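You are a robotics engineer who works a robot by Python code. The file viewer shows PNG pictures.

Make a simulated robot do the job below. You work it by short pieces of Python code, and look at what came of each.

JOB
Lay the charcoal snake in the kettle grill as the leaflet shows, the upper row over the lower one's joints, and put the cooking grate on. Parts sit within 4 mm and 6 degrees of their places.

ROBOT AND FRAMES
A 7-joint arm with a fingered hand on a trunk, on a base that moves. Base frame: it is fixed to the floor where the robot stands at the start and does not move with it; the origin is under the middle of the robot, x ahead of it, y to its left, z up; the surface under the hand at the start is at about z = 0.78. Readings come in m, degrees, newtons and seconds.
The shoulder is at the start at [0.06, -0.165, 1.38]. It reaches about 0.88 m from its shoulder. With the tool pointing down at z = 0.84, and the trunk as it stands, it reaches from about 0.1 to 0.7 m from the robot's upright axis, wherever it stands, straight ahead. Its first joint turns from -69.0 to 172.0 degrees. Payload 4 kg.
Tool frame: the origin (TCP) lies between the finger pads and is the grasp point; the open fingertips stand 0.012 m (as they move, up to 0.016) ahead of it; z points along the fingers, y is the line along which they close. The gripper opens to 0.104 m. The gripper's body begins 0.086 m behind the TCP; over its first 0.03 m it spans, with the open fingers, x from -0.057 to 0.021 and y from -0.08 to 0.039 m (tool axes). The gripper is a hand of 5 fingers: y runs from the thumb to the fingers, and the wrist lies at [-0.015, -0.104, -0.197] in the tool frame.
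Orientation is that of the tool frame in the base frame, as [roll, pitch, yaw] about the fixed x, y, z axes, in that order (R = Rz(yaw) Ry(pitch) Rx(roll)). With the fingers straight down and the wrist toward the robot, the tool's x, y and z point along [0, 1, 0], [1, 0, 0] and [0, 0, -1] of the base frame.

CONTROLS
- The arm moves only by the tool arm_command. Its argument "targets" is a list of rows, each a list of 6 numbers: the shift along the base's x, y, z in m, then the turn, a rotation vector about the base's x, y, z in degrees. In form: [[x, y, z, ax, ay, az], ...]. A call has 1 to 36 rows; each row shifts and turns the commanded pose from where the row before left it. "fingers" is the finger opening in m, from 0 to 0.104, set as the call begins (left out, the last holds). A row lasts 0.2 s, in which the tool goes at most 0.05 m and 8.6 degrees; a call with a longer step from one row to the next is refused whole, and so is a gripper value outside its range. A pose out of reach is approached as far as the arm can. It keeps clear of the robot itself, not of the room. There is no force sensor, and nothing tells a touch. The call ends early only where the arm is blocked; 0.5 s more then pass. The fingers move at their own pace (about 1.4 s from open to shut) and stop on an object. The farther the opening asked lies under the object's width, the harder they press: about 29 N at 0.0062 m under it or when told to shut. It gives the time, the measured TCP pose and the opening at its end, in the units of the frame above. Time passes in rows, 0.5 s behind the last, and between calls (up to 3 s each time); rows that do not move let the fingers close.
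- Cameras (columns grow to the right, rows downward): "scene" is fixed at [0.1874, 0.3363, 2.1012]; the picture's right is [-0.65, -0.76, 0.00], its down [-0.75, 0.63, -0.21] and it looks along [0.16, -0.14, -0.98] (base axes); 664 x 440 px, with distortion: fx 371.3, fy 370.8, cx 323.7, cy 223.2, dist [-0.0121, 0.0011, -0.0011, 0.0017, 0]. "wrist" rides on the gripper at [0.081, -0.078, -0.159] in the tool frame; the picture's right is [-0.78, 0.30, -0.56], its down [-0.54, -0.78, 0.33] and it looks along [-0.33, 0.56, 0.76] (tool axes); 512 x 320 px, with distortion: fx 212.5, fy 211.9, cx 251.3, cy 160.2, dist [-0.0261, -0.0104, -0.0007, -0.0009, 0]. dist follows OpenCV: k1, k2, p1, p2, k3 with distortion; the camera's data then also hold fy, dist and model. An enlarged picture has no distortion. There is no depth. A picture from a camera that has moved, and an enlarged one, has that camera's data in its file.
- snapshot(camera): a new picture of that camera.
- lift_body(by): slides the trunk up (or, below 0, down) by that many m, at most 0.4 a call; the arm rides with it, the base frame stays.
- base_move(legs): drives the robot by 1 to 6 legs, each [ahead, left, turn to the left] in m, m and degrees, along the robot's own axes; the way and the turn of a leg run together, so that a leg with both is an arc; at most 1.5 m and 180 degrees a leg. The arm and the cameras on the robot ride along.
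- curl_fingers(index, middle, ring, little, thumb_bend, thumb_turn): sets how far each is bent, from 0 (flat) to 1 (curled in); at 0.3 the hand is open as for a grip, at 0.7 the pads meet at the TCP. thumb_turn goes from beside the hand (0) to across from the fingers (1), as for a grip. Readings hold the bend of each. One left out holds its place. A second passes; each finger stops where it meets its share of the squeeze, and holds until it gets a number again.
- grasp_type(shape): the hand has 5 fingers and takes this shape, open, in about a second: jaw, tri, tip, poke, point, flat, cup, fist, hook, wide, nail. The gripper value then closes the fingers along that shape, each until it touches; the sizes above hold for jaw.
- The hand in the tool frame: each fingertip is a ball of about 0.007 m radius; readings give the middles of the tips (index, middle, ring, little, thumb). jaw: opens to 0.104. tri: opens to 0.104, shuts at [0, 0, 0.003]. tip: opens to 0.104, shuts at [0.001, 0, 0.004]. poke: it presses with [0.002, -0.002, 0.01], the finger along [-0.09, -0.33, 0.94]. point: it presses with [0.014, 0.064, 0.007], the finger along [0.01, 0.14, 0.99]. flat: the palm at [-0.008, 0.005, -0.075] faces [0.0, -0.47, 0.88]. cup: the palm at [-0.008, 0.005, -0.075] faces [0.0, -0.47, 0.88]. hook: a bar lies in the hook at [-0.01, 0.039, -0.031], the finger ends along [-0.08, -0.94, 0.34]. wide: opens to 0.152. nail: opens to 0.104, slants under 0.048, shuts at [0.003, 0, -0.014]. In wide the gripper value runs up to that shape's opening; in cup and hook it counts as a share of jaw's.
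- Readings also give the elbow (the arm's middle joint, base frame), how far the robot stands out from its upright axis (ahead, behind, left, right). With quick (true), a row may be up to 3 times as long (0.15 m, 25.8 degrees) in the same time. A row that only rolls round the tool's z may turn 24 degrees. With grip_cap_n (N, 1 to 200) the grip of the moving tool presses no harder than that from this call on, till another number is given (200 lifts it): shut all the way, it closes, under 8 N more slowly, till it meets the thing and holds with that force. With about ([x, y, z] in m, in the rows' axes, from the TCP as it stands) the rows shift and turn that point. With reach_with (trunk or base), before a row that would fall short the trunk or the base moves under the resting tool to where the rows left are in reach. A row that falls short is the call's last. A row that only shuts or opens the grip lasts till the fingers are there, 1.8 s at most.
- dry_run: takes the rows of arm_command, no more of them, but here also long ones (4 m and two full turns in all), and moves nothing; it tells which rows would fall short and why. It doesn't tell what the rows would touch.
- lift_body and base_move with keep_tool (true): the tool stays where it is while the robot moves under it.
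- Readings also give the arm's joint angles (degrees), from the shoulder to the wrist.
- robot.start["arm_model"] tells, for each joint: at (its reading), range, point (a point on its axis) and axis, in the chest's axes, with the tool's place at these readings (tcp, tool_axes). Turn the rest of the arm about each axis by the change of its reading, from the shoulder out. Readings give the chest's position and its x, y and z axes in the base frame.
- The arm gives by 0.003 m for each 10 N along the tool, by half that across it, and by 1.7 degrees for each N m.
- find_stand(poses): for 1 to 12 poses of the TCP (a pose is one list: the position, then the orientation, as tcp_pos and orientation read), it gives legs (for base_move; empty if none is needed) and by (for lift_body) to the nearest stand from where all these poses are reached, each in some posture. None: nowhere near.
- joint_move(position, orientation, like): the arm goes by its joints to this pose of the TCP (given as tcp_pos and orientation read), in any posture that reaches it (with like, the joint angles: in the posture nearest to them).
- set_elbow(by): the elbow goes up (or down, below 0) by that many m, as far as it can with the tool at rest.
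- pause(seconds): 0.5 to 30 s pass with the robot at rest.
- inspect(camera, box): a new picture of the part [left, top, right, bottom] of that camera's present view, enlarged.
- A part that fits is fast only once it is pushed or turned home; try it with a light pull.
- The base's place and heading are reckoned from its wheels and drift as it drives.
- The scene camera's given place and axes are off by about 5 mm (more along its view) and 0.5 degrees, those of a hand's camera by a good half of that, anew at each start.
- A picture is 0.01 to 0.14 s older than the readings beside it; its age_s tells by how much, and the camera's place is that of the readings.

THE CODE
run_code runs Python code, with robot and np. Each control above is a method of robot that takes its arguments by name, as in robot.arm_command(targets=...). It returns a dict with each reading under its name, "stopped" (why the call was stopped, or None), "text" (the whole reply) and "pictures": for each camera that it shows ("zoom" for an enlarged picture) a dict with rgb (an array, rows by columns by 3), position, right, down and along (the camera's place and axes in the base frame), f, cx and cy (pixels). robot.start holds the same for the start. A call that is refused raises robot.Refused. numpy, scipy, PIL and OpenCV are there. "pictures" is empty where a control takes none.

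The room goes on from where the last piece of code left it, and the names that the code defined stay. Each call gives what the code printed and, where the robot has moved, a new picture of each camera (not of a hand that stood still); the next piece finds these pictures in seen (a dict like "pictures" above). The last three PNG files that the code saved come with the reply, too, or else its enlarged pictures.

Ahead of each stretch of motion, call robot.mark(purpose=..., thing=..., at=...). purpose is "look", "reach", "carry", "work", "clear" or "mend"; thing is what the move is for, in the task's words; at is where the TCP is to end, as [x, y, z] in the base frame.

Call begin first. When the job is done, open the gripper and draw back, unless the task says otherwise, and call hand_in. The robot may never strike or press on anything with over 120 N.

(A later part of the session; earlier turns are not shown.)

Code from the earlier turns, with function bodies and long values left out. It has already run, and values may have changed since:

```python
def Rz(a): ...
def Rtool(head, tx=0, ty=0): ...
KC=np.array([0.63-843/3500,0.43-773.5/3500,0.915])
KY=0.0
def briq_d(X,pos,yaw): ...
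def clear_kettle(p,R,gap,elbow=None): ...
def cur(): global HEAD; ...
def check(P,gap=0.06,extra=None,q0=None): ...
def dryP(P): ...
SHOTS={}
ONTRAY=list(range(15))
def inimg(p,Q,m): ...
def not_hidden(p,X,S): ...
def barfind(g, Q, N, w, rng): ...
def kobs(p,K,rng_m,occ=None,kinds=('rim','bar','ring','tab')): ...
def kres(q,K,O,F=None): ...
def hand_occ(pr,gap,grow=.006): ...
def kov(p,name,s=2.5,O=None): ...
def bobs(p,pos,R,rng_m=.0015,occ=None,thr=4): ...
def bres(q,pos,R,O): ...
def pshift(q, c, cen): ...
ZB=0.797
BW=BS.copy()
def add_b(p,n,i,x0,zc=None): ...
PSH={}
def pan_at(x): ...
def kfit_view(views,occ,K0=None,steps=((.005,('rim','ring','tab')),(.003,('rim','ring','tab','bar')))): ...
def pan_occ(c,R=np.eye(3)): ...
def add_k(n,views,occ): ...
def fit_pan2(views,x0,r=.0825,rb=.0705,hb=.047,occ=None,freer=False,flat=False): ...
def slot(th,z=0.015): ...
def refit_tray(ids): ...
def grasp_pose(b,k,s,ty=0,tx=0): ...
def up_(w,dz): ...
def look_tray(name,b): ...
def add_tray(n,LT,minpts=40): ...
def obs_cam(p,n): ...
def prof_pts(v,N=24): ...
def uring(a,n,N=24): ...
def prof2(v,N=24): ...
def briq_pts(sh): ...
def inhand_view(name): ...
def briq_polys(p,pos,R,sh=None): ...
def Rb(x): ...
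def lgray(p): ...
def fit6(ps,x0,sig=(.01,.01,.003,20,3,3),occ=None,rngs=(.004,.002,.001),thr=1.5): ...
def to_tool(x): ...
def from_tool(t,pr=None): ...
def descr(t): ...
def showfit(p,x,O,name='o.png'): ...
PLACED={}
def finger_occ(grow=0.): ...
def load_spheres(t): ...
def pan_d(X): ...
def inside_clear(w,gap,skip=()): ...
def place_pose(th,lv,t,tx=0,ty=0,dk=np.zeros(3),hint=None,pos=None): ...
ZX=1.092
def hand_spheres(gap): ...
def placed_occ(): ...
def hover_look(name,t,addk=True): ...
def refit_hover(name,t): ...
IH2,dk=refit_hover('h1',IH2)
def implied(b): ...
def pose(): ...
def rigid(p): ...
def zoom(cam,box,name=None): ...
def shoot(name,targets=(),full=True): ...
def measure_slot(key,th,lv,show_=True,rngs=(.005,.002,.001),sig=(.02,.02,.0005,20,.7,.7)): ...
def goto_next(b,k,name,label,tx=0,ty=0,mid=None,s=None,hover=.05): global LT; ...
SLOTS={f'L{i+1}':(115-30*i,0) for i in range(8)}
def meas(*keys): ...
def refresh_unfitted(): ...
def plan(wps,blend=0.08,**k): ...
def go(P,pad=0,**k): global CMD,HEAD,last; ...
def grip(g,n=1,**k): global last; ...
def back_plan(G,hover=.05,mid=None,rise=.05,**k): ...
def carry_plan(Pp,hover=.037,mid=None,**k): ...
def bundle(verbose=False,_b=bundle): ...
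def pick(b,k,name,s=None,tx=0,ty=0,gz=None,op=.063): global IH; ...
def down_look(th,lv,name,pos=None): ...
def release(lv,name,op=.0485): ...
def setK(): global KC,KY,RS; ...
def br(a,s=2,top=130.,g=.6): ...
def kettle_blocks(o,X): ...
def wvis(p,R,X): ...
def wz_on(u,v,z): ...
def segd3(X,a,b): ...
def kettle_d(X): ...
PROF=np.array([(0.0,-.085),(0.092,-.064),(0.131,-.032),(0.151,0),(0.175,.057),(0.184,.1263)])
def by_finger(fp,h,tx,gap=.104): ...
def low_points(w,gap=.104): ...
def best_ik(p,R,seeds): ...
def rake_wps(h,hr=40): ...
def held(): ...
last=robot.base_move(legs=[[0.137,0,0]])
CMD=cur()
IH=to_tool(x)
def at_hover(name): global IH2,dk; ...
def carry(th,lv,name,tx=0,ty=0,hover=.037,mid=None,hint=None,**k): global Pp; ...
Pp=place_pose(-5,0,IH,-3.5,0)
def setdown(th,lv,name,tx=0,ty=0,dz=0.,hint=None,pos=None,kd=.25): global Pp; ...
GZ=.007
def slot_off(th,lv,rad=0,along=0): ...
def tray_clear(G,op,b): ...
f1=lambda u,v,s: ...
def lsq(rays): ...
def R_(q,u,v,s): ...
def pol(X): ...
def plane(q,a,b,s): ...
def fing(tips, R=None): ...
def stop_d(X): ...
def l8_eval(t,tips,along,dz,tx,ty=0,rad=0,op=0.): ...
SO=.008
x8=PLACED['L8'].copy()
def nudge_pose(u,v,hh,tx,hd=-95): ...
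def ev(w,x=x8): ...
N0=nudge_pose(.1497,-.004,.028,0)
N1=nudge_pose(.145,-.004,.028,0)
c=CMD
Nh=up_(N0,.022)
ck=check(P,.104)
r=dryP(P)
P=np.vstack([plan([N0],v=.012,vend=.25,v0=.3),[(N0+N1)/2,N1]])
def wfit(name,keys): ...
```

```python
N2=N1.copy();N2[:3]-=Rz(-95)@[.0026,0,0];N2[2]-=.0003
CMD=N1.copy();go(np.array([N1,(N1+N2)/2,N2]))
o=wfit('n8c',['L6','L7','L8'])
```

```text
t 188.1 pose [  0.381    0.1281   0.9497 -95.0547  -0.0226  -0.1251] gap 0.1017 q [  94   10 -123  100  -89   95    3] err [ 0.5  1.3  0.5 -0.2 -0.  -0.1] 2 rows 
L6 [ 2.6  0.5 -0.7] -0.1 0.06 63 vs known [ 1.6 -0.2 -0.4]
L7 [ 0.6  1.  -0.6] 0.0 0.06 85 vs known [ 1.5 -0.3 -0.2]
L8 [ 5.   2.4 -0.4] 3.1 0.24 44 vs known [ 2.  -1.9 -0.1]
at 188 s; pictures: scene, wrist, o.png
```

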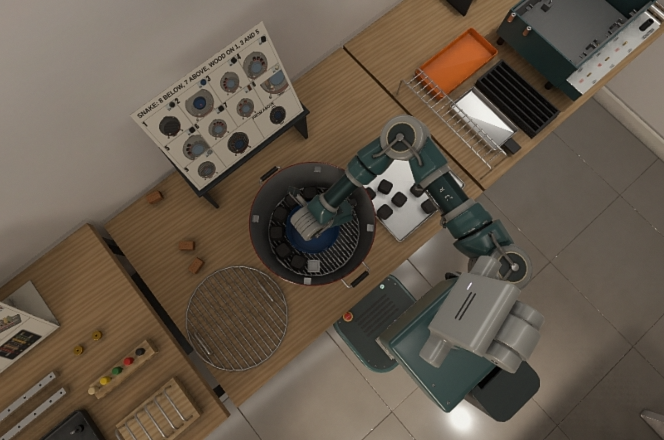

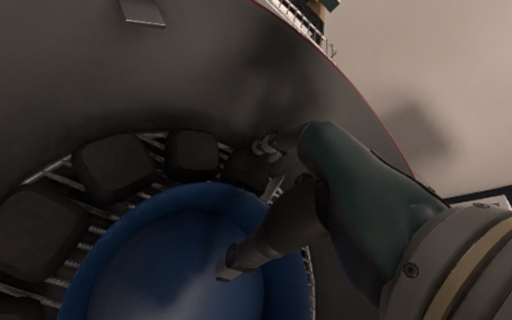

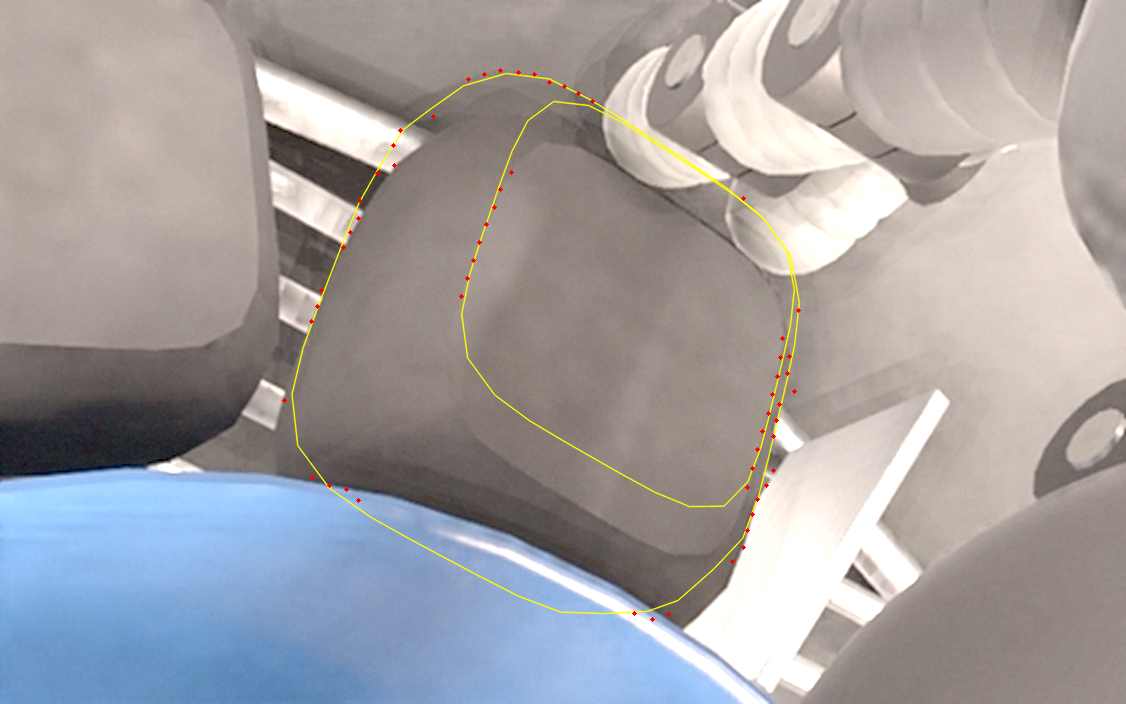

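```python
PLACED['L8']=np.r_[slot_off(-95,0,-.5,1.5),-95+KY+1,0,0]
o=wfit('n8d',['L7','L8']);print(last['fingertips'])
```

```text
L7 [ 0.6  1.  -0.6] 0.0 0.07 84 vs known [ 1.5 -0.3 -0.2]
L8 [-0.2  2.1 -0.6] 1.6 0.08 49 vs known [ 0.6 -0.4 -0.6]
[[0.0089, 0.0586, 0.003], [-0.0093, 0.0589, 0.004], [-0.0251, -0.0066, -0.0562], [-0.0371, -0.0081, -0.0626], [0.0008, -0.0588, 0.0019]]
at 188 s; pictures: o.png
```

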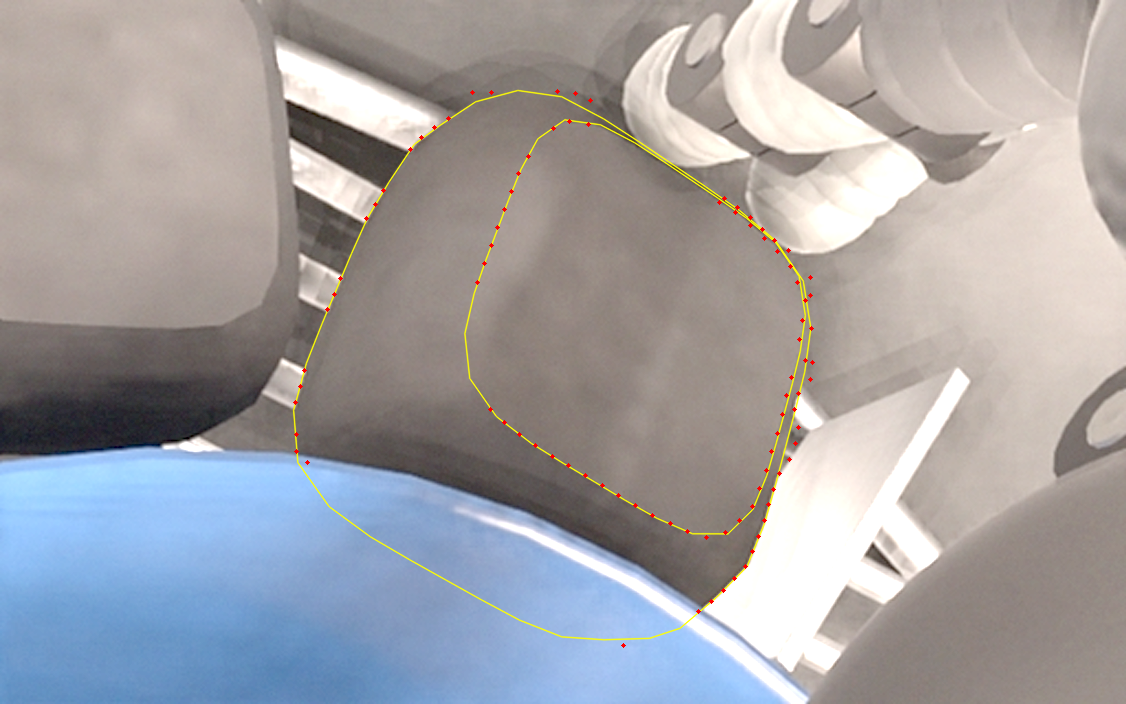

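```python
PLACED['L8']=np.r_[slot_off(-95,0,-.4,.6),-95+KY+1.6,0,0]
c=CMD;G=grasp_pose(10,-1,SO);o_=Rz(-95)@[1,0,0]
P=plan([np.r_[c[:3]+o_*.003+[0,0,.02],c[3:]],np.r_[c[:2],ZX-.005,c[3:]],np.r_[.34,-.07,ZX-.005,(c[3:]+G[3:])/2],up_(G,.12),up_(G,.05)],blend=.06,v0=.2);ck=check(P[2:],.104);r=dryP(P);print(len(P),ck,r,[ev(w,PLACED['L8'])['wall'] for w in P[:4]])
if r=='ok' and ck[0]>.005:
    robot.mark(purpose='reach',thing='briquette for upper row 1',at=list(G[:3]))
    go(P,pad=1);LT=look_tray('pU1b',10);add_tray('pU1b',LT,60);bundle(False);setK();print(PSH['pU1b'][:3]*1e3)
    meas('L1','L2','L3','L4','L5','L6','L7','L8')
```

```text
15 (np.float64(0.0208), 19, 2) ok [9.3, 15.9, 25.7, 27.4]
t 191.3 pose [  0.2888  -0.1852   0.8582 -84.4267   0.2425  -0.1591] gap 0.1017 q [  80   68 -129  121 -141   86  -23] err [-1.8  1.   0.7 -0.1  0.2 -0.2] 15 rows 
 b 4 [0.8 1.  0. ] 0.04 28 13
 b 5 [0.7 0.7 0.1] 0.03 100 56
 b 9 [0.4 0.7 0. ] 0.02 100 38
 b 10 [0.5 0.5 0. ] 0.01 100 32
 b 13 [0. 0. 0.] nan 0 0
 b 14 [ 0.3  0.5 -0.6] 0.03 52 19
cal w [-1.21 -1.72 -2.32  0.12  0.24  0.08] K [0.3907 0.2099 0.918  0.8005]
[-0.5434 -0.5807 -0.2671]
L1 radial -0.5 along(+ = toward the start) 1.1 z -0.4 yaw 0.7 tilt 0.2,0.2 res 0.09 n 76,60
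L2 radial 1.2 along(+ = toward the start) 2.0 z -0.3 yaw 2.7 tilt 0.2,0.1 res 0.08 n 81,60
L3 radial 0.9 along(+ = toward the start) 2.6 z -0.4 yaw -1.3 tilt -0.1,0.1 res 0.09 n 85,60
L4 radial -0.4 along(+ = toward the start) 0.0 z -0.5 yaw -0.3 tilt 0.1,0.4 res 0.11 n 83,60
L5 radial -0.0 along(+ = toward the start) -0.9 z -0.3 yaw -1.2 tilt 0.3,0.3 res 0.1 n 86,60
L6 radial 1.2 along(+ = toward the start) -0.3 z -0.3 yaw -0.1 tilt 0.0,0.1 res 0.1 n 83,60
L7 radial -0.3 along(+ = toward the start) -0.2 z -0.4 yaw 0.0 tilt 0.4,0.4 res 0.09 n 85,60
L8 radial -0.3 along(+ = toward the start) 0.9 z -0.6 yaw 1.8 tilt 0.1,0.1 res 0.09 n 88,60
at 191 s; pictures: scene, wrist, slot.png
```

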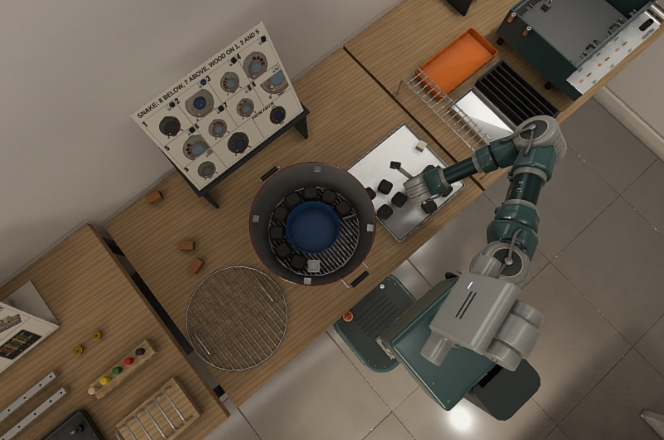

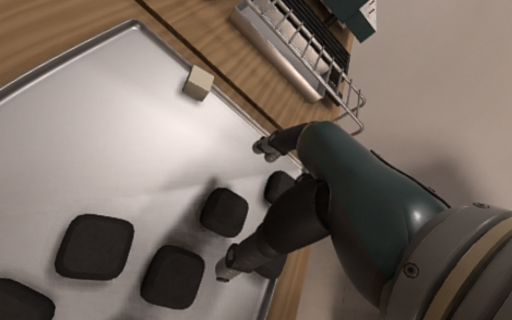

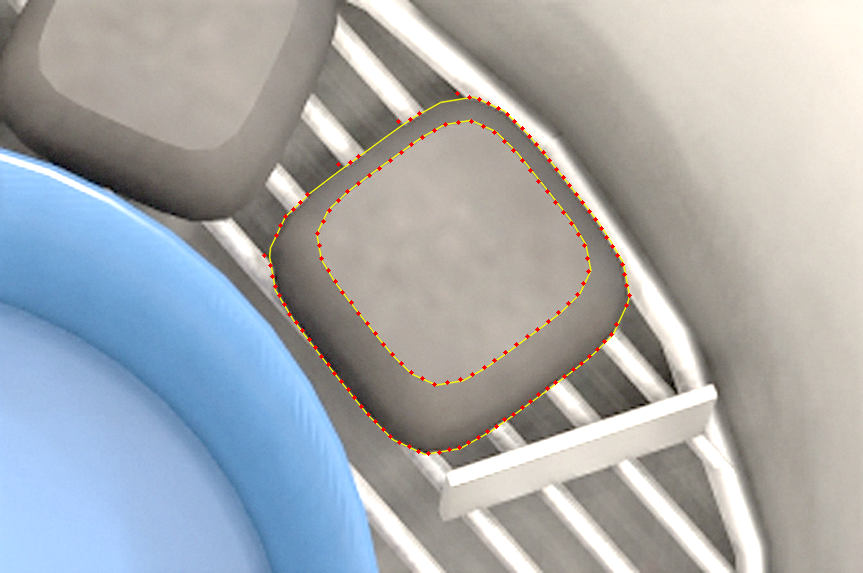

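```python
def pick(b,k,name,s=None,tx=0,ty=0,gz=None,op=.06,v=.025):
    global IH
    G=grasp_pose(b,k,SO if s is None else s,ty,tx)
    if gz is not None: G[2]+=gz-GZ
    G[:3]-=PSH[name][:3]*.3;G[2]-=.0005
    c=CMD;P=plan([np.r_[G[:2],G[2]+(c[2]-G[2])*.45,G[3:]],G],v=v,vend=.25);r=dryP(P);print(check(P,op),r,{i:float(x) for i,x in tray_clear(G,op,b).items()})
    if r!='ok': return False
    go(P,fingers=op)
    if last['stopped']: return False
    grip(0.03,1,grip_cap_n=9)
    hz=inhand_view(name+'g');x0=np.r_[BW[b,:2],ZB,BW[b,2],0,0]
    x,m,OO=fit6([hz],x0,sig=(.01,.01,.0008,20,2,2),occ=finger_occ());IH=to_tool(x);print(descr(IH),m,len(OO[0][0]));showfit(hz,x,OO[0])
    ONTRAY.remove(b);return held() and m<.3 and IH[0][2]<.009
if pick(10,-1,'pU1b',s=.004,v=.017):
    print(carry(100,1,'U1',hover=.03),last['fingertips'])
```

```text
(np.float64(0.0775), 58, 0) ok {9: 6.2, 10: 5.8}
t 192.8 pose [  0.2847  -0.1855   0.8057 -84.4781   0.3027  -0.1134] gap 0.0572 q [  69   62 -126  112 -144   81  -19] err [-2.1  0.9 -1.4 -0.1  0.3 -0.1] 5 rows 
t 193.9 gap 0.0429 err [-1.6  0.4 -1.2 -0.1  0.2 -0.1] tips [0.0092, 0.0292, 0.0043] [-0.0078, 0.0294, 0.0027] [0.0002, -0.0305, 0.003] 
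in tool mm [-1.8  1.4  5. ] yaw -0.3 tilt [ 0.3 -0.1] 0.03 66
20 (np.float64(0.0341), 'load', 19) ok {'pan': np.float64(21.8), 'kettle': np.float64(28.3)}
t 198.2 pose [ 0.3679  0.3262  0.9997 10.6274 -0.0613  0.059 ] gap 0.0429 q [  90    5 -110  113 -135   81  -72] err [-1.2  0.4  1.1  0.1 -0.1  0.1] 20 rows 
was in tool mm [-1.8  1.4  5. ] yaw -0.3 tilt [ 0.3 -0.1]
now in tool mm [-1.1  0.6  5. ] yaw -0.7 tilt [-1.4  0.2] 0.05 62
kettle offset mm [-0.1  0.3  0.1] 0.09 83
cal w [-1.15 -1.7  -2.36  0.12  0.23  0.08] K [0.3907 0.2099 0.9181 0.8006]
in tool mm [-1.1  0.6  4.9] yaw -0.7 tilt [-1.4  0.2] 0.05 kettle [-0.1  0.2  0.1] 0.08 83
PSH [ 0.0915 -0.1961 -0.0569]
True [[0.0087, 0.0285, 0.0042], [-0.0091, 0.028, 0.0037], [-0.0254, -0.0046, -0.066], [-0.0363, -0.0042, -0.071], [0.0007, -0.0302, 0.0021]]
at 198 s; pictures: scene, wrist, o.png
```

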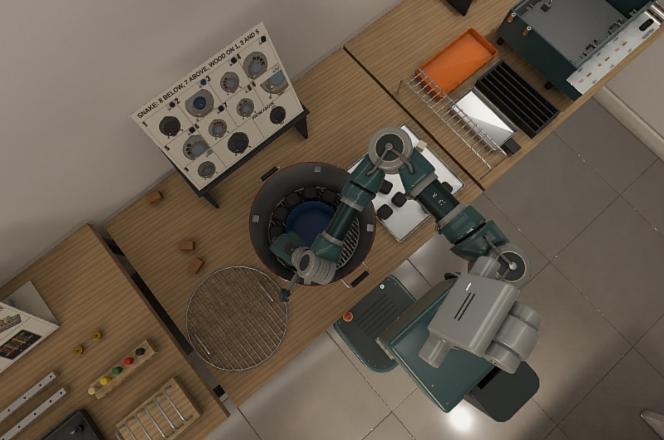

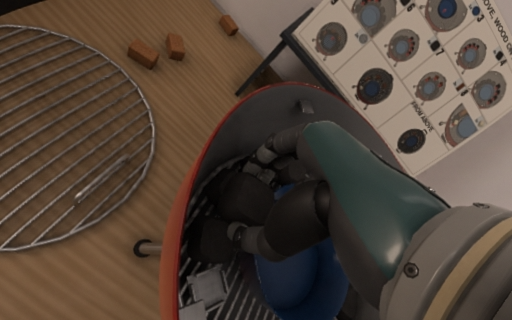

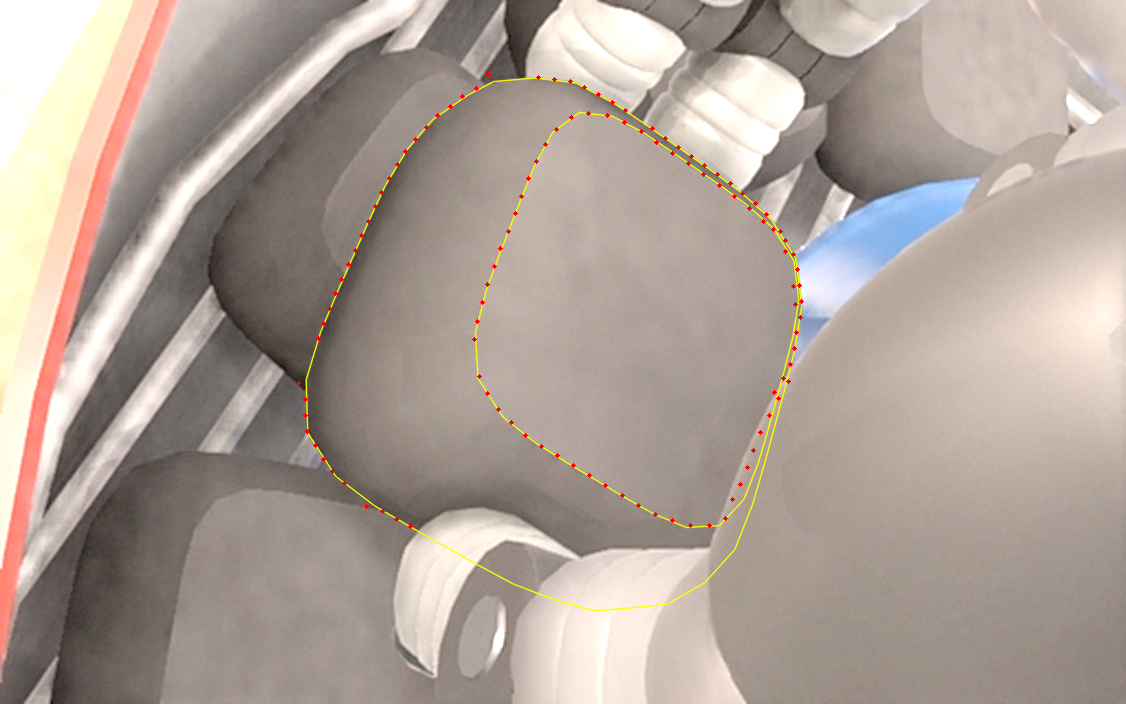

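```python
WV=[]
def wood_shots(name):
    d=shoot(name+'w',[('w0',[.576,.596,.795],86),('w1',[.66,.58,.795],86),('w2',[.88,.565,.795],86),('cup',KC+Rz(140)@[.116,0,.005],86)]);WV.append(name+'w');return d
wood_shots('hU1')
def setdown(th,lv,name,tx=0,ty=0,dz=-.0003,hint=None,pos=None,kd=.5):
    global Pp
    if not held(): print('LOST');return False
    off=(dk-(cur()-CMD)[:3])*kd;off[2]=0
    Pp=place_pose(th,lv,IH2,tx,ty,dk=off,hint=hint,pos=pos);Pp[2]+=dz;c=CMD
    print('delta',np.round((Pp-c)*[1e3,1e3,1e3,1,1,1],1),{k:float(v) for k,v in inside_clear(Pp,.0485).items()})
    P=plan([np.r_[Pp[:2],c[2]-.005,Pp[3:]],Pp],blend=.004,v=.014,vend=.2,v0=.2);r=dryP(P)
    if r!='ok': print(r);return False
    go(P)
    if last['stopped']: return False
    down_look(th,lv,name,pos)
    hz=SHOTS['d'+name]['z']['h'];x,m,OO=fit6([hz],from_tool(IH2),sig=(.002,.002,.001,3,2,2),occ=finger_occ(),rngs=(.002,.001),thr=.8);print('down',descr(to_tool(x)),m,len(OO[0][0]));return True
setdown(100,1,'U1',pos=slot_off(100,1,0,.7));print(last['fingertips'])
```

```text
delta [  0.8  -0.8 -30.3   0.4   0.    0. ] {'pan': 21.2, 'kettle': 28.8}
t 199.6 pose [ 0.3694  0.326   0.9692 11.1131 -0.0291  0.1448] gap 0.0433 q [  88    4 -113  111 -138   79  -71] err [-0.5  1.   1.   0.2 -0.   0.1] 4 rows 
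by readings: radial, along, z [ 0.9 -0.9  0.7]  by kettle in view [-0.2 -0.7  1.2] 0.09 102
down in tool mm [-1.4  0.4  4.8] yaw -0.8 tilt [-1.   0.1] 0.05 54
[[0.0087, 0.0285, 0.0042], [-0.0091, 0.028, 0.0037], [-0.0254, -0.0046, -0.066], [-0.0363, -0.0042, -0.071], [0.0007, -0.0302, 0.0021]]
at 200 s; pictures: scene, wrist, o.png
```

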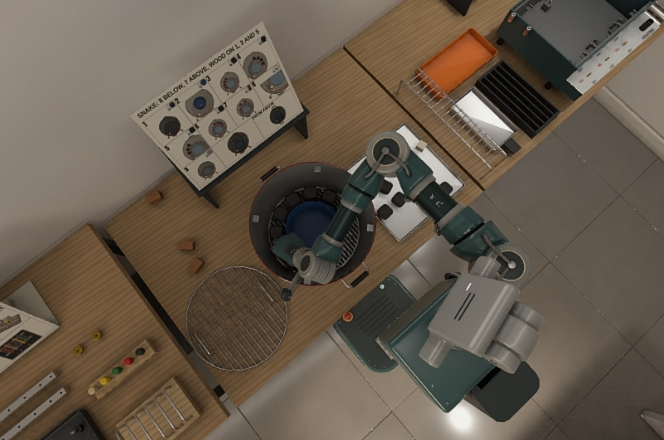

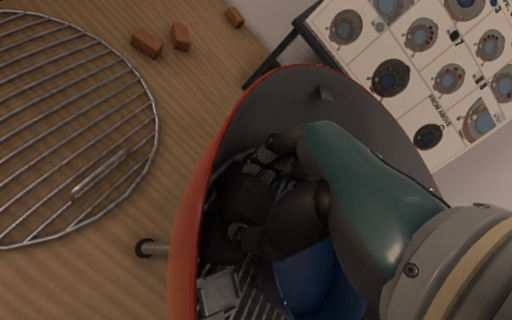

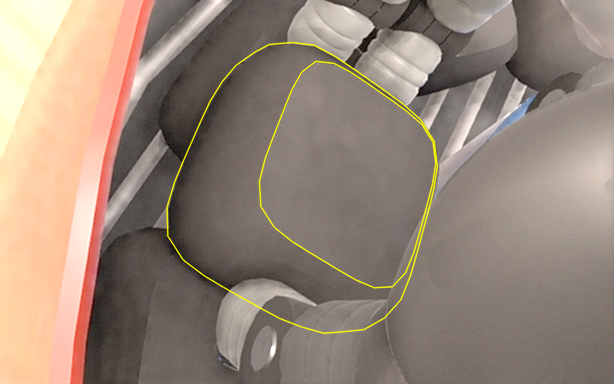

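```python
wood_shots('dU1')
release(1,'U1',.05)
PLACED['U1']=np.r_[slot(100,.04545),100+KY,0,0]
goto_next(14,-1,'pU2','upper row 2');meas('U1');print(last['fingertips'])
```

```text
t 200.9 gap 0.05 err [-0.4  0.8  1.1  0.2 -0.   0.1] tips [0.0098, 0.0321, 0.004] [-0.0089, 0.0321, 0.0045] [0.0012, -0.0331, 0.0033] 
22 (np.float64(0.0284), 10, 0) ok
t 206.5 pose [  0.2303  -0.2612   0.8577 -85.7163   0.0079  -0.3741] gap 0.0504 q [  76   84 -129  122 -150   79  -31] err [ 1.4 -0.3  0.1  0.1  0.  -0.4] 22 rows 
 b 13 [ 1.   1.7 -0.3] 0.04 65 30
 b 14 [ 1.1  1.7 -0.1] 0.07 79 33
cal w [-1.12 -1.76 -2.28  0.11  0.24  0.08] K [0.3907 0.2099 0.9181 0.8006]
PSH [-0.6624 -1.1835  0.4731]
U1 radial -0.3 along(+ = toward the start) 0.9 z -0.1 yaw -0.6 tilt -0.1,0.0 res 0.15 n 51,60
[[0.0098, 0.0321, 0.004], [-0.0089, 0.0321, 0.0045], [-0.025, -0.0072, -0.0559], [-0.036, -0.0078, -0.0623], [-0.0001, -0.0327, 0.0025]]
at 206 s; pictures: scene, wrist, slot.png
```

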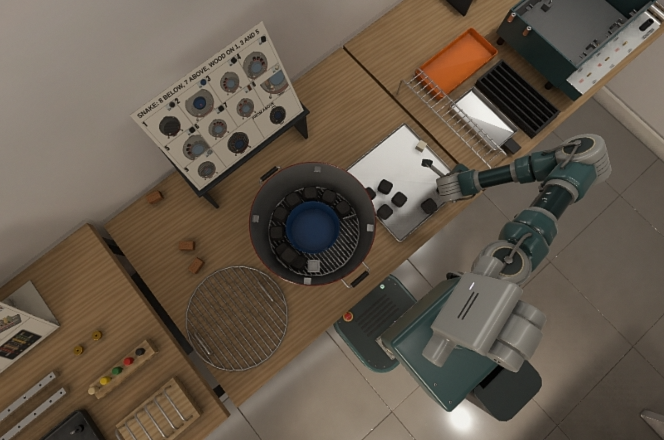

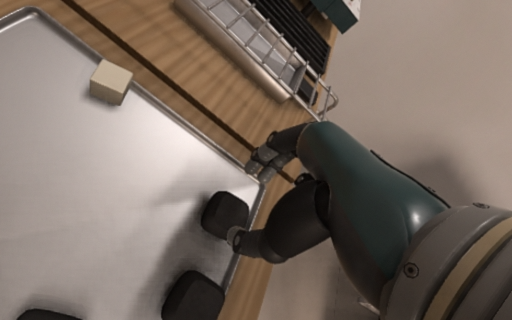

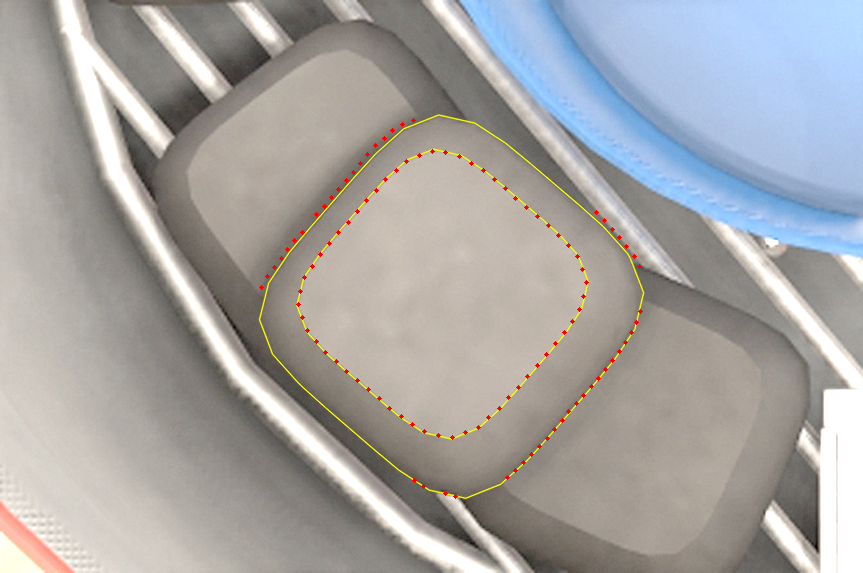

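```python
CV=[]
def cube_shots(name):
    d=shoot(name+'c',[('c',[.40,-.31,.795],86)]);CV.append(name+'c');return d
cube_shots('pU2')
if pick(14,-1,'pU2'):
    print(carry(70,1,'U2',hover=.037),last['fingertips']);wood_shots('hU2')
```

```text
(np.float64(0.169), 58, 1) ok {14: 5.6}
t 207.5 pose [  0.2294  -0.2603   0.8065 -85.7769   0.0275  -0.3863] gap 0.058 q [  64   77 -124  114 -153   75  -25] err [ 0.2  0.  -0.4  0.   0.  -0.4] 4 rows 
t 208.8 gap 0.044 err [ 0.  -0.3 -0.2  0.   0.  -0.3] tips [0.0089, 0.0284, 0.0043] [-0.0089, 0.0294, 0.0035] [0.0001, -0.0288, 0.0033] 
in tool mm [-7.2  1.   5.9] yaw -0.2 tilt [-0.5 -0.1] 0.02 58
22 (np.float64(0.0204), 13, 21) ok {'pan': np.float64(26.8), 'kettle': np.float64(19.0), 'U1': np.float64(1.0)}
t 214.4 pose [  0.4326   0.3253   1.0075 -19.6842   0.036   -0.0249] gap 0.0434 q [  89   -2 -104   95 -125   94  -60] err [ 0.4 -0.7  1.1 -0.   0.  -0. ] 22 rows 
was in tool mm [-7.2  1.   5.9] yaw -0.2 tilt [-0.5 -0.1]
now in tool mm [-6.6  0.9  6. ] yaw 0.1 tilt [-0.6  0.4] 0.03 52
kettle offset mm [-0.3 -0.1  0.2] 0.06 73
cal w [-1.11 -1.75 -2.28  0.11  0.23  0.08] K [0.3907 0.2099 0.9181 0.8006]
in tool mm [-6.6  0.9  6. ] yaw 0.1 tilt [-0.5  0.4] 0.03 kettle [-0.3 -0.1  0.2] 0.06 73
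PSH [ 0.093   0.1477 -0.0125]
True [[0.0089, 0.0284, 0.0043], [-0.0089, 0.0294, 0.0035], [-0.0254, -0.0041, -0.0658], [-0.0365, -0.005, -0.071], [0.0001, -0.0288, 0.0033]]
at 214 s; pictures: scene, wrist, o.png
```

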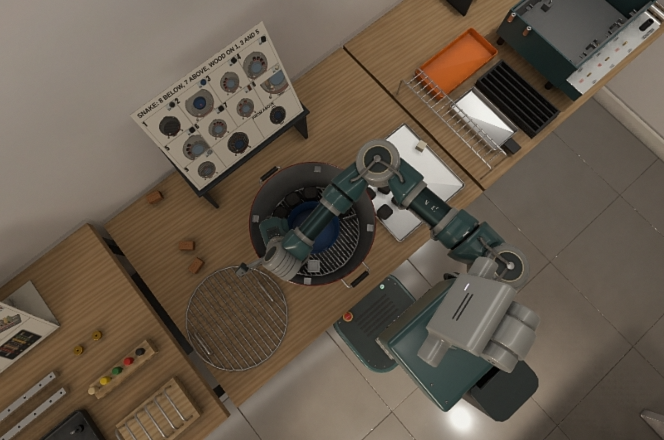

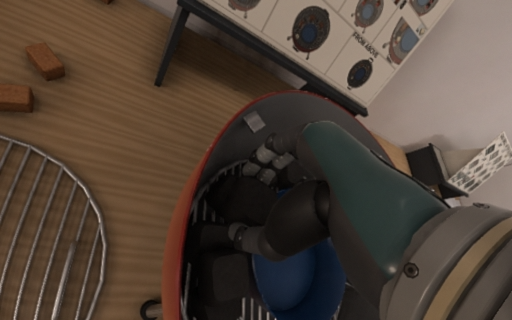

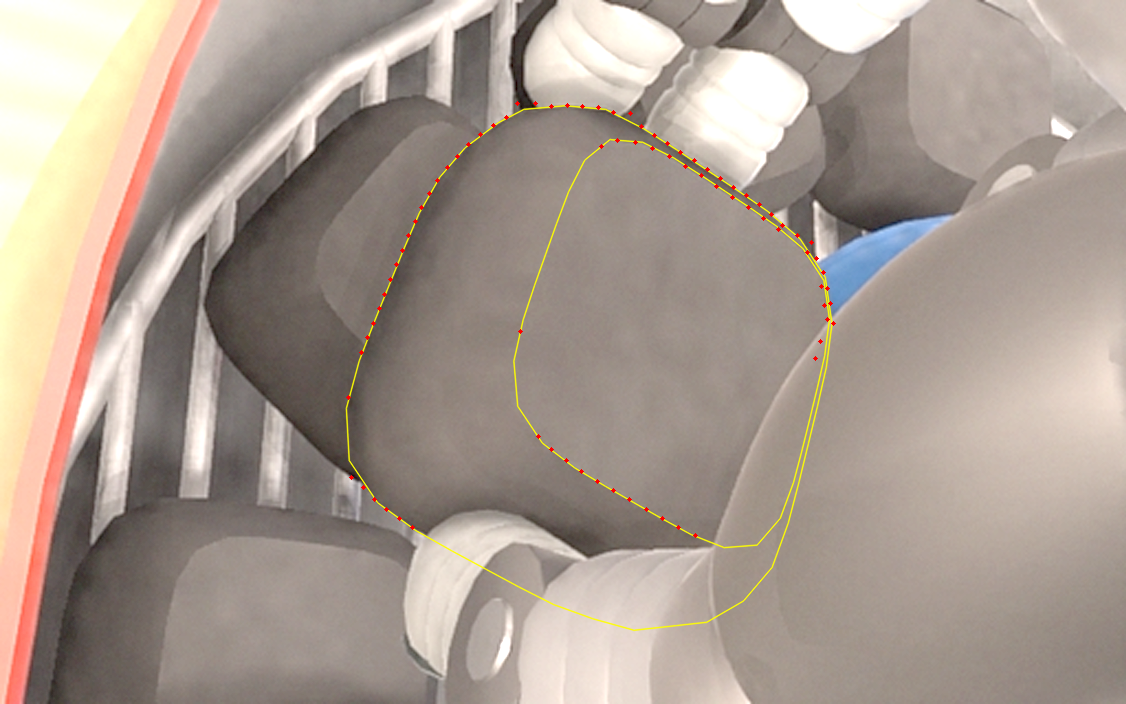

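```python
setdown(70,1,'U2',pos=slot_off(70,1,0,.8),dz=-.0005);print(last['fingertips'])
```

```text
delta [ -1.2  -0.  -37.4  -0.3   0.    0. ] {'pan': 25.8, 'kettle': 20.4, 'U1': 0.4}
t 215.7 pose [  0.4305   0.3253   0.9685 -19.66     0.0309  -0.009 ] gap 0.0434 q [  81   -2 -105   93 -133   94  -60] err [-0.6 -0.6 -0.6  0.3  0.  -0. ] 5 rows 
by readings: radial, along, z [-0.6  0.  -1.1]  by kettle in view [-0.8 -0.4 -0.3] 0.1 98
down in tool mm [-6.5  0.8  5.9] yaw 0.2 tilt [-0.8  0.4] 0.04 47
[[0.0089, 0.0284, 0.0043], [-0.0089, 0.0294, 0.0035], [-0.0254, -0.0041, -0.0658], [-0.0365, -0.005, -0.071], [0.0001, -0.0288, 0.0033]]
at 216 s; pictures: scene, wrist, o.png
```

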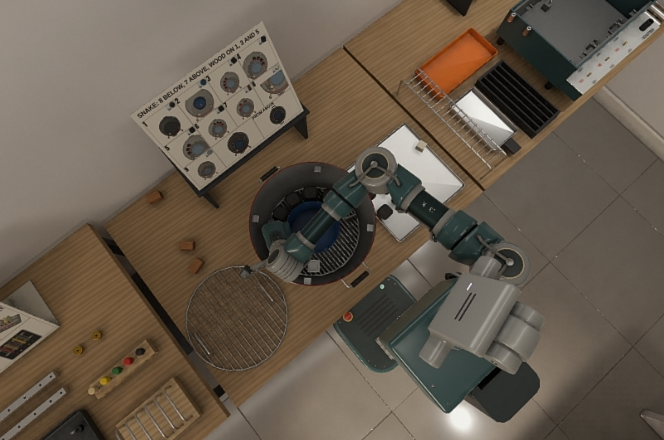

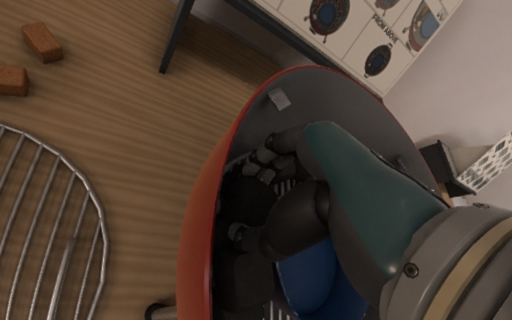

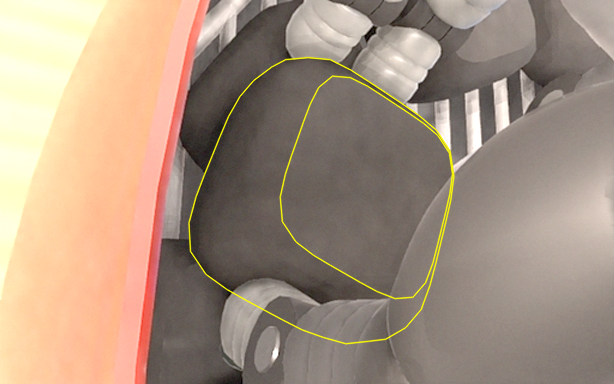

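```python
wood_shots('dU2')
release(1,'U2',.0485)
PLACED['U2']=np.r_[slot(70,.04545),70+KY,0,0]
goto_next(13,-1,'pU3','upper row 3');meas('U1','U2');print(last['fingertips'])
```

```text
t 216.5 gap 0.0468 err [-0.2 -0.3 -0.7  0.2  0.  -0. ] tips [0.0092, 0.0316, 0.0038] [-0.0087, 0.031, 0.0043] [-0.0002, -0.0318, 0.003] 
21 (np.float64(0.0178), 14, 1) ok
t 221.6 pose [  0.2197  -0.1767   0.8578 -94.7994   0.2089  -0.0452] gap 0.0472 q [  76   70 -131  128 -140   91   -9] err [-0.2 -1.4  0.2  0.1  0.2 -0. ] 21 rows 
 b 5 [ 1.3  0.2 -0.1] 0.04 56 32
 b 9 [ 1.1  0.1 -0. ] 0.04 100 54
 b 13 [ 0.6 -0.  -0.4] 0.07 80 29
cal w [-1.08 -1.71 -2.25  0.12  0.23  0.08] K [0.3907 0.2099 0.9182 0.8006]
PSH [-0.824  -0.1248 -0.334 ]
U1 radial -0.3 along(+ = toward the start) 0.9 z -0.1 yaw -0.6 tilt -0.1,-0.0 res 0.15 n 52,60
U2 radial -0.7 along(+ = toward the start) 1.1 z -0.3 yaw 0.2 tilt -0.3,0.2 res 0.1 n 68,60
[[0.0092, 0.0316, 0.0038], [-0.0087, 0.031, 0.0043], [-0.0253, -0.007, -0.0556], [-0.0364, -0.0097, -0.0629], [-0.0002, -0.0318, 0.003]]
at 222 s; pictures: scene, wrist, slot.png
```

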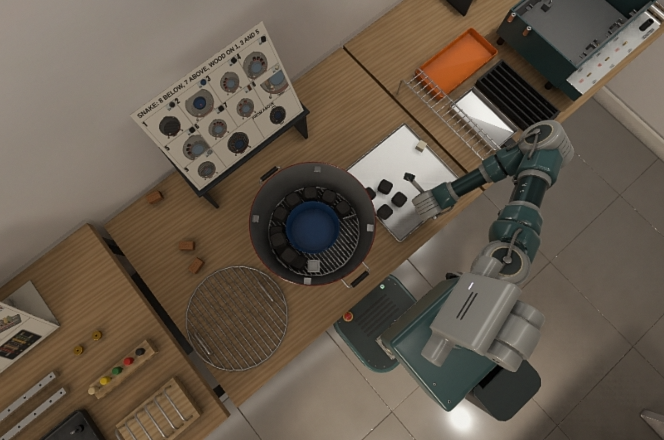

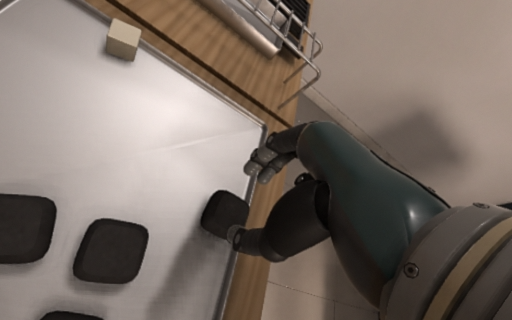

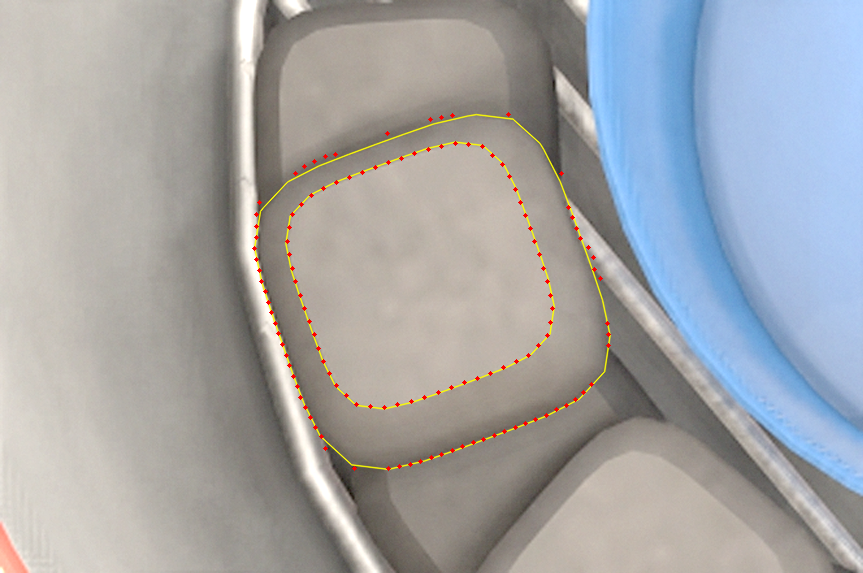

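```python
cube_shots('pU3')
if pick(13,-1,'pU3'):
    print(carry(40,1,'U3',hover=.037),last['fingertips']);wood_shots('hU3')
```

```text
(np.float64(0.0889), 58, 1) ok {13: 5.9}
t 222.8 pose [  0.2199  -0.1747   0.8076 -94.7999   0.1621  -0.0442] gap 0.0583 q [  66   64 -128  119 -143   86   -5] err [-0.2  0.6  0.4  0.2  0.2 -0. ] 4 rows 
t 224.1 gap 0.0442 err [-0.1  0.3  0.3  0.1  0.1 -0. ] tips [0.009, 0.0302, 0.0036] [-0.0077, 0.029, 0.0041] [0.0002, -0.0297, 0.0032] 
in tool mm [-8.5  2.   6.6] yaw -2.2 tilt [-0.9 -0.9] 0.05 57
20 (np.float64(0.0246), 'load', 18) ok {'pan': np.float64(29.2), 'kettle': np.float64(22.2), 'U2': np.float64(0.4)}
t 229.1 pose [  0.4852   0.291    1.0094 -47.643    0.1031  -0.1213] gap 0.0436 q [  87   -4 -102   79 -119  103  -49] err [ 0.4 -0.5  2.2 -0.1  0.1 -0.1] 20 rows 
was in tool mm [-8.5  2.   6.6] yaw -2.2 tilt [-0.9 -0.9]
now in tool mm [-7.9  1.2  5.7] yaw -1.9 tilt [-1.5 -0.5] 0.06 49
kettle offset mm [ 0.7 -0.9 -0.2] 0.08 66
cal w [-1.15 -1.66 -2.16  0.12  0.23  0.09] K [0.3908 0.2099 0.9181 0.8005]
in tool mm [-7.8  1.1  5.7] yaw -1.8 tilt [-1.5 -0.4] 0.05 kettle [ 0.6 -0.9 -0.3] 0.09 66
PSH [-0.3473  0.3485 -0.2068]
True [[0.0088, 0.0285, 0.0033], [-0.0093, 0.0288, 0.0044], [-0.025, -0.0043, -0.0664], [-0.0367, -0.0051, -0.0712], [0.0002, -0.0297, 0.0032]]
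at 229 s; pictures: scene, wrist, o.png
```

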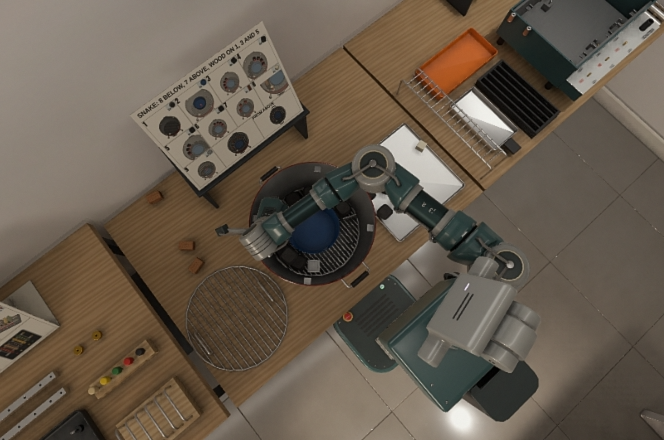

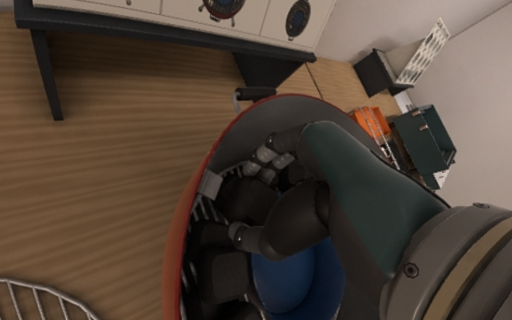

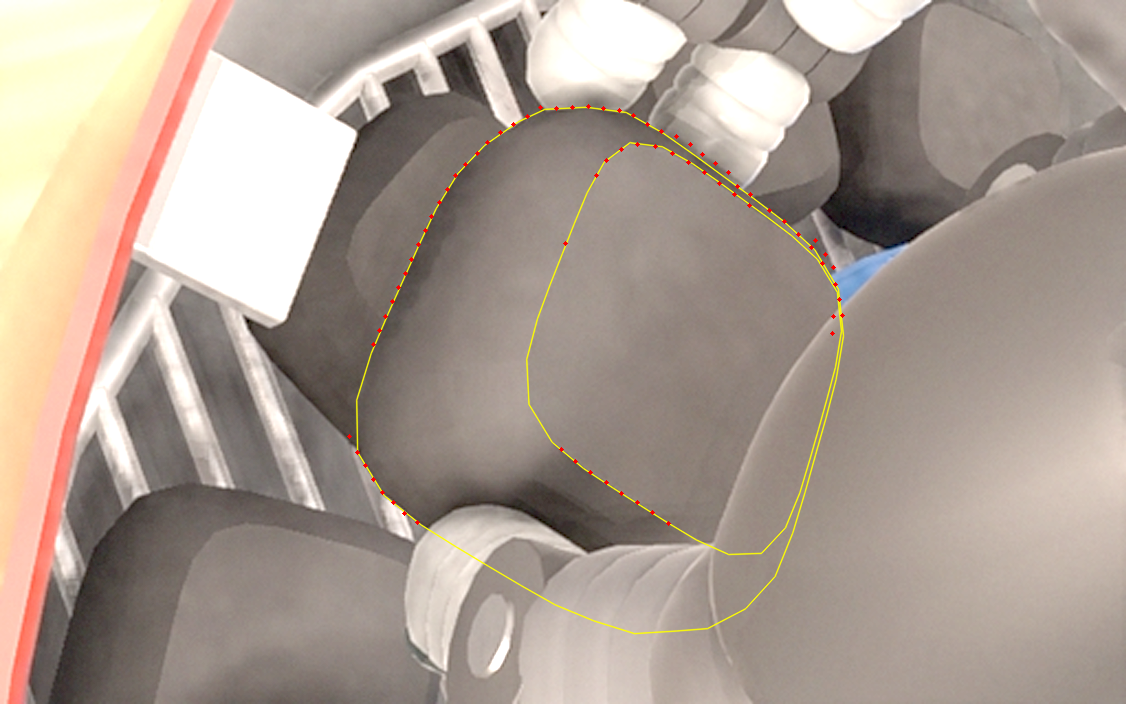

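```python
setdown(40,1,'U3',pos=slot_off(40,1,0,.5),dz=-.0007);print(last['fingertips'])
```

```text
delta [ -0.   -1.  -38.7  -0.4   0.    0. ] {'pan': 28.3, 'kettle': 22.5, 'U2': 1.0}
t 230.6 pose [  0.4854   0.2901   0.9698 -48.1096   0.1847  -0.0308] gap 0.0436 q [  78   -4  -99   77 -128  103  -50] err [ 0.6 -0.3  1.4 -0.1  0.2 -0. ] 5 rows 
by readings: radial, along, z [ 0.2 -1.5  0.7]  by kettle in view [-1.  -1.   0.1] 0.08 93
down in tool mm [-7.9  1.1  5.7] yaw -2.5 tilt [-1.3 -0.3] 0.07 40
[[0.0088, 0.0285, 0.0033], [-0.0093, 0.0288, 0.0044], [-0.025, -0.0043, -0.0664], [-0.0367, -0.0051, -0.0712], [0.0002, -0.0297, 0.0032]]
at 231 s; pictures: scene, wrist, o.png
```

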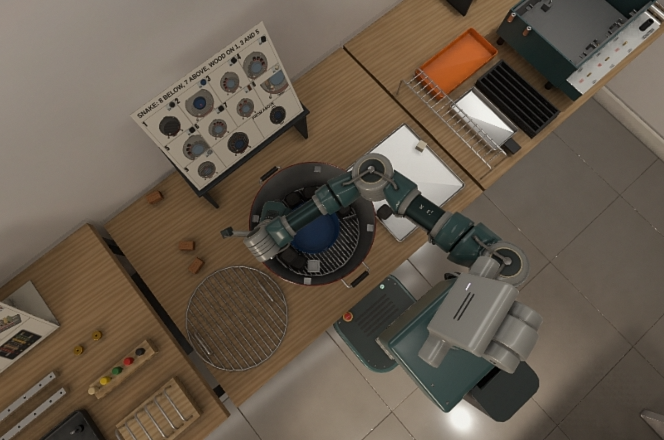

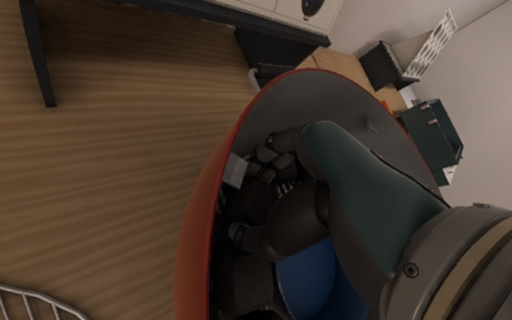

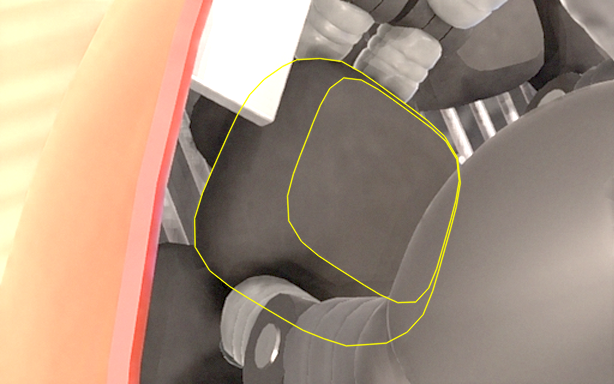

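```python
release(1,'U3',.0485)
PLACED['U3']=np.r_[slot(40,.04545),40+KY,0,0]
for tx in (0,3,5):
    G=grasp_pose(9,-1,SO,0,tx);P=back_plan(G,.05);P2=np.vstack([P,[up_(G,.02),G]]);print(tx,len(P),check(P2,.056),check(P2[-8:],.056),dryP(P2),tray_clear(G,.056,9),[round(clear_kettle(w[:3],Rtool(*w[3:]),.056)[0],3) for w in P2[-10:]])
```

```text
t 231.3 gap 0.047 err [ 0.7  0.   0.6 -0.1  0.1 -0. ] tips [0.0091, 0.0307, 0.004] [-0.0093, 0.0315, 0.0046] [-0.0005, -0.0314, 0.0034] 
0 19 (np.float64(0.0044), 58, 19) (np.float64(0.0044), 58, 6) ok {8: np.float64(1.4), 9: np.float64(4.0)} [np.float64(0.05), np.float64(0.068), np.float64(0.072), np.float64(0.078), np.float64(0.056), np.float64(0.023), np.float64(0.01), np.float64(0.005), np.float64(0.006), np.float64(0.009)]
3 19 (np.float64(0.0127), 58, 19) (np.float64(0.0127), 58, 6) ok {8: np.float64(2.4), 9: np.float64(3.7)} [np.float64(0.051), np.float64(0.068), np.float64(0.073), np.float64(0.08), np.float64(0.063), np.float64(0.032), np.float64(0.019), np.float64(0.014), np.float64(0.014), np.float64(0.017)]
5 19 (np.float64(0.0185), 58, 19) (np.float64(0.0185), 58, 6) ok {8: np.float64(3.1), 9: np.float64(3.5)} [np.float64(0.051), np.float64(0.069), np.float64(0.073), np.float64(0.081), np.float64(0.068), np.float64(0.038), np.float64(0.025), np.float64(0.021), np.float64(0.019), np.float64(0.022)]
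at 231 s; pictures: scene, wrist
```

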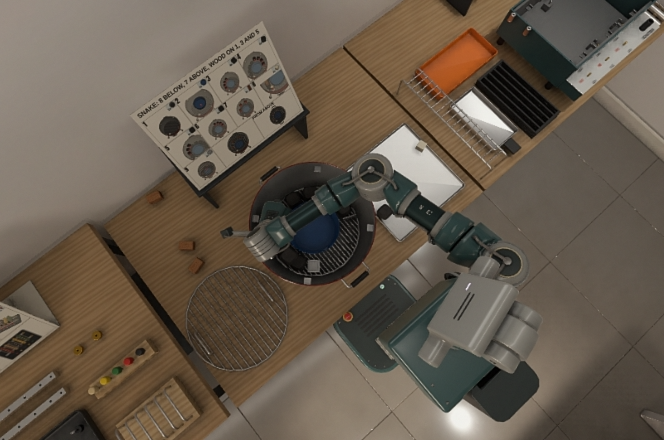

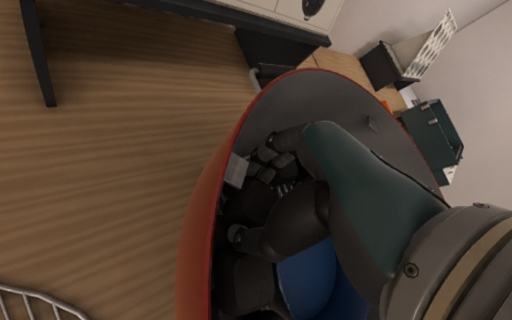

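```python
goto_next(9,-1,'pU4','upper row 4',tx=3);meas('U2','U3');print(last['fingertips'])
```

```text
19 (np.float64(0.0143), 58, 18) ok
t 236.0 pose [  0.3062  -0.1081   0.8562 -80.5369   2.9718   0.2032] gap 0.0483 q [  77   56 -126  121 -137   88  -18] err [-0.2  0.1 -1.3  0.1 -0.   0.2] 19 rows 
 b 4 [1.1 0.1 0.1] 0.11 82 59
 b 5 [1.1 0.  0.1] 0.08 100 54
 b 8 [1.1 0.  0.1] 0.1 83 33
 b 9 [1.1 0.2 0.1] 0.07 81 34
cal w [-1.16 -1.63 -2.12  0.12  0.24  0.09] K [0.3908 0.2098 0.918  0.8004]
PSH [-0.9375 -0.0192  0.2319]
U2 radial -0.7 along(+ = toward the start) 1.1 z -0.3 yaw 0.2 tilt -0.2,0.2 res 0.11 n 63,60
U3 radial -0.8 along(+ = toward the start) 0.1 z -0.3 yaw 0.2 tilt -0.1,0.5 res 0.1 n 55,60
[[0.0091, 0.0307, 0.004], [-0.0093, 0.0315, 0.0046], [-0.0251, -0.0064, -0.0563], [-0.036, -0.0079, -0.0619], [0.0002, -0.0321, 0.0038]]
at 236 s; pictures: scene, wrist, slot.png
```

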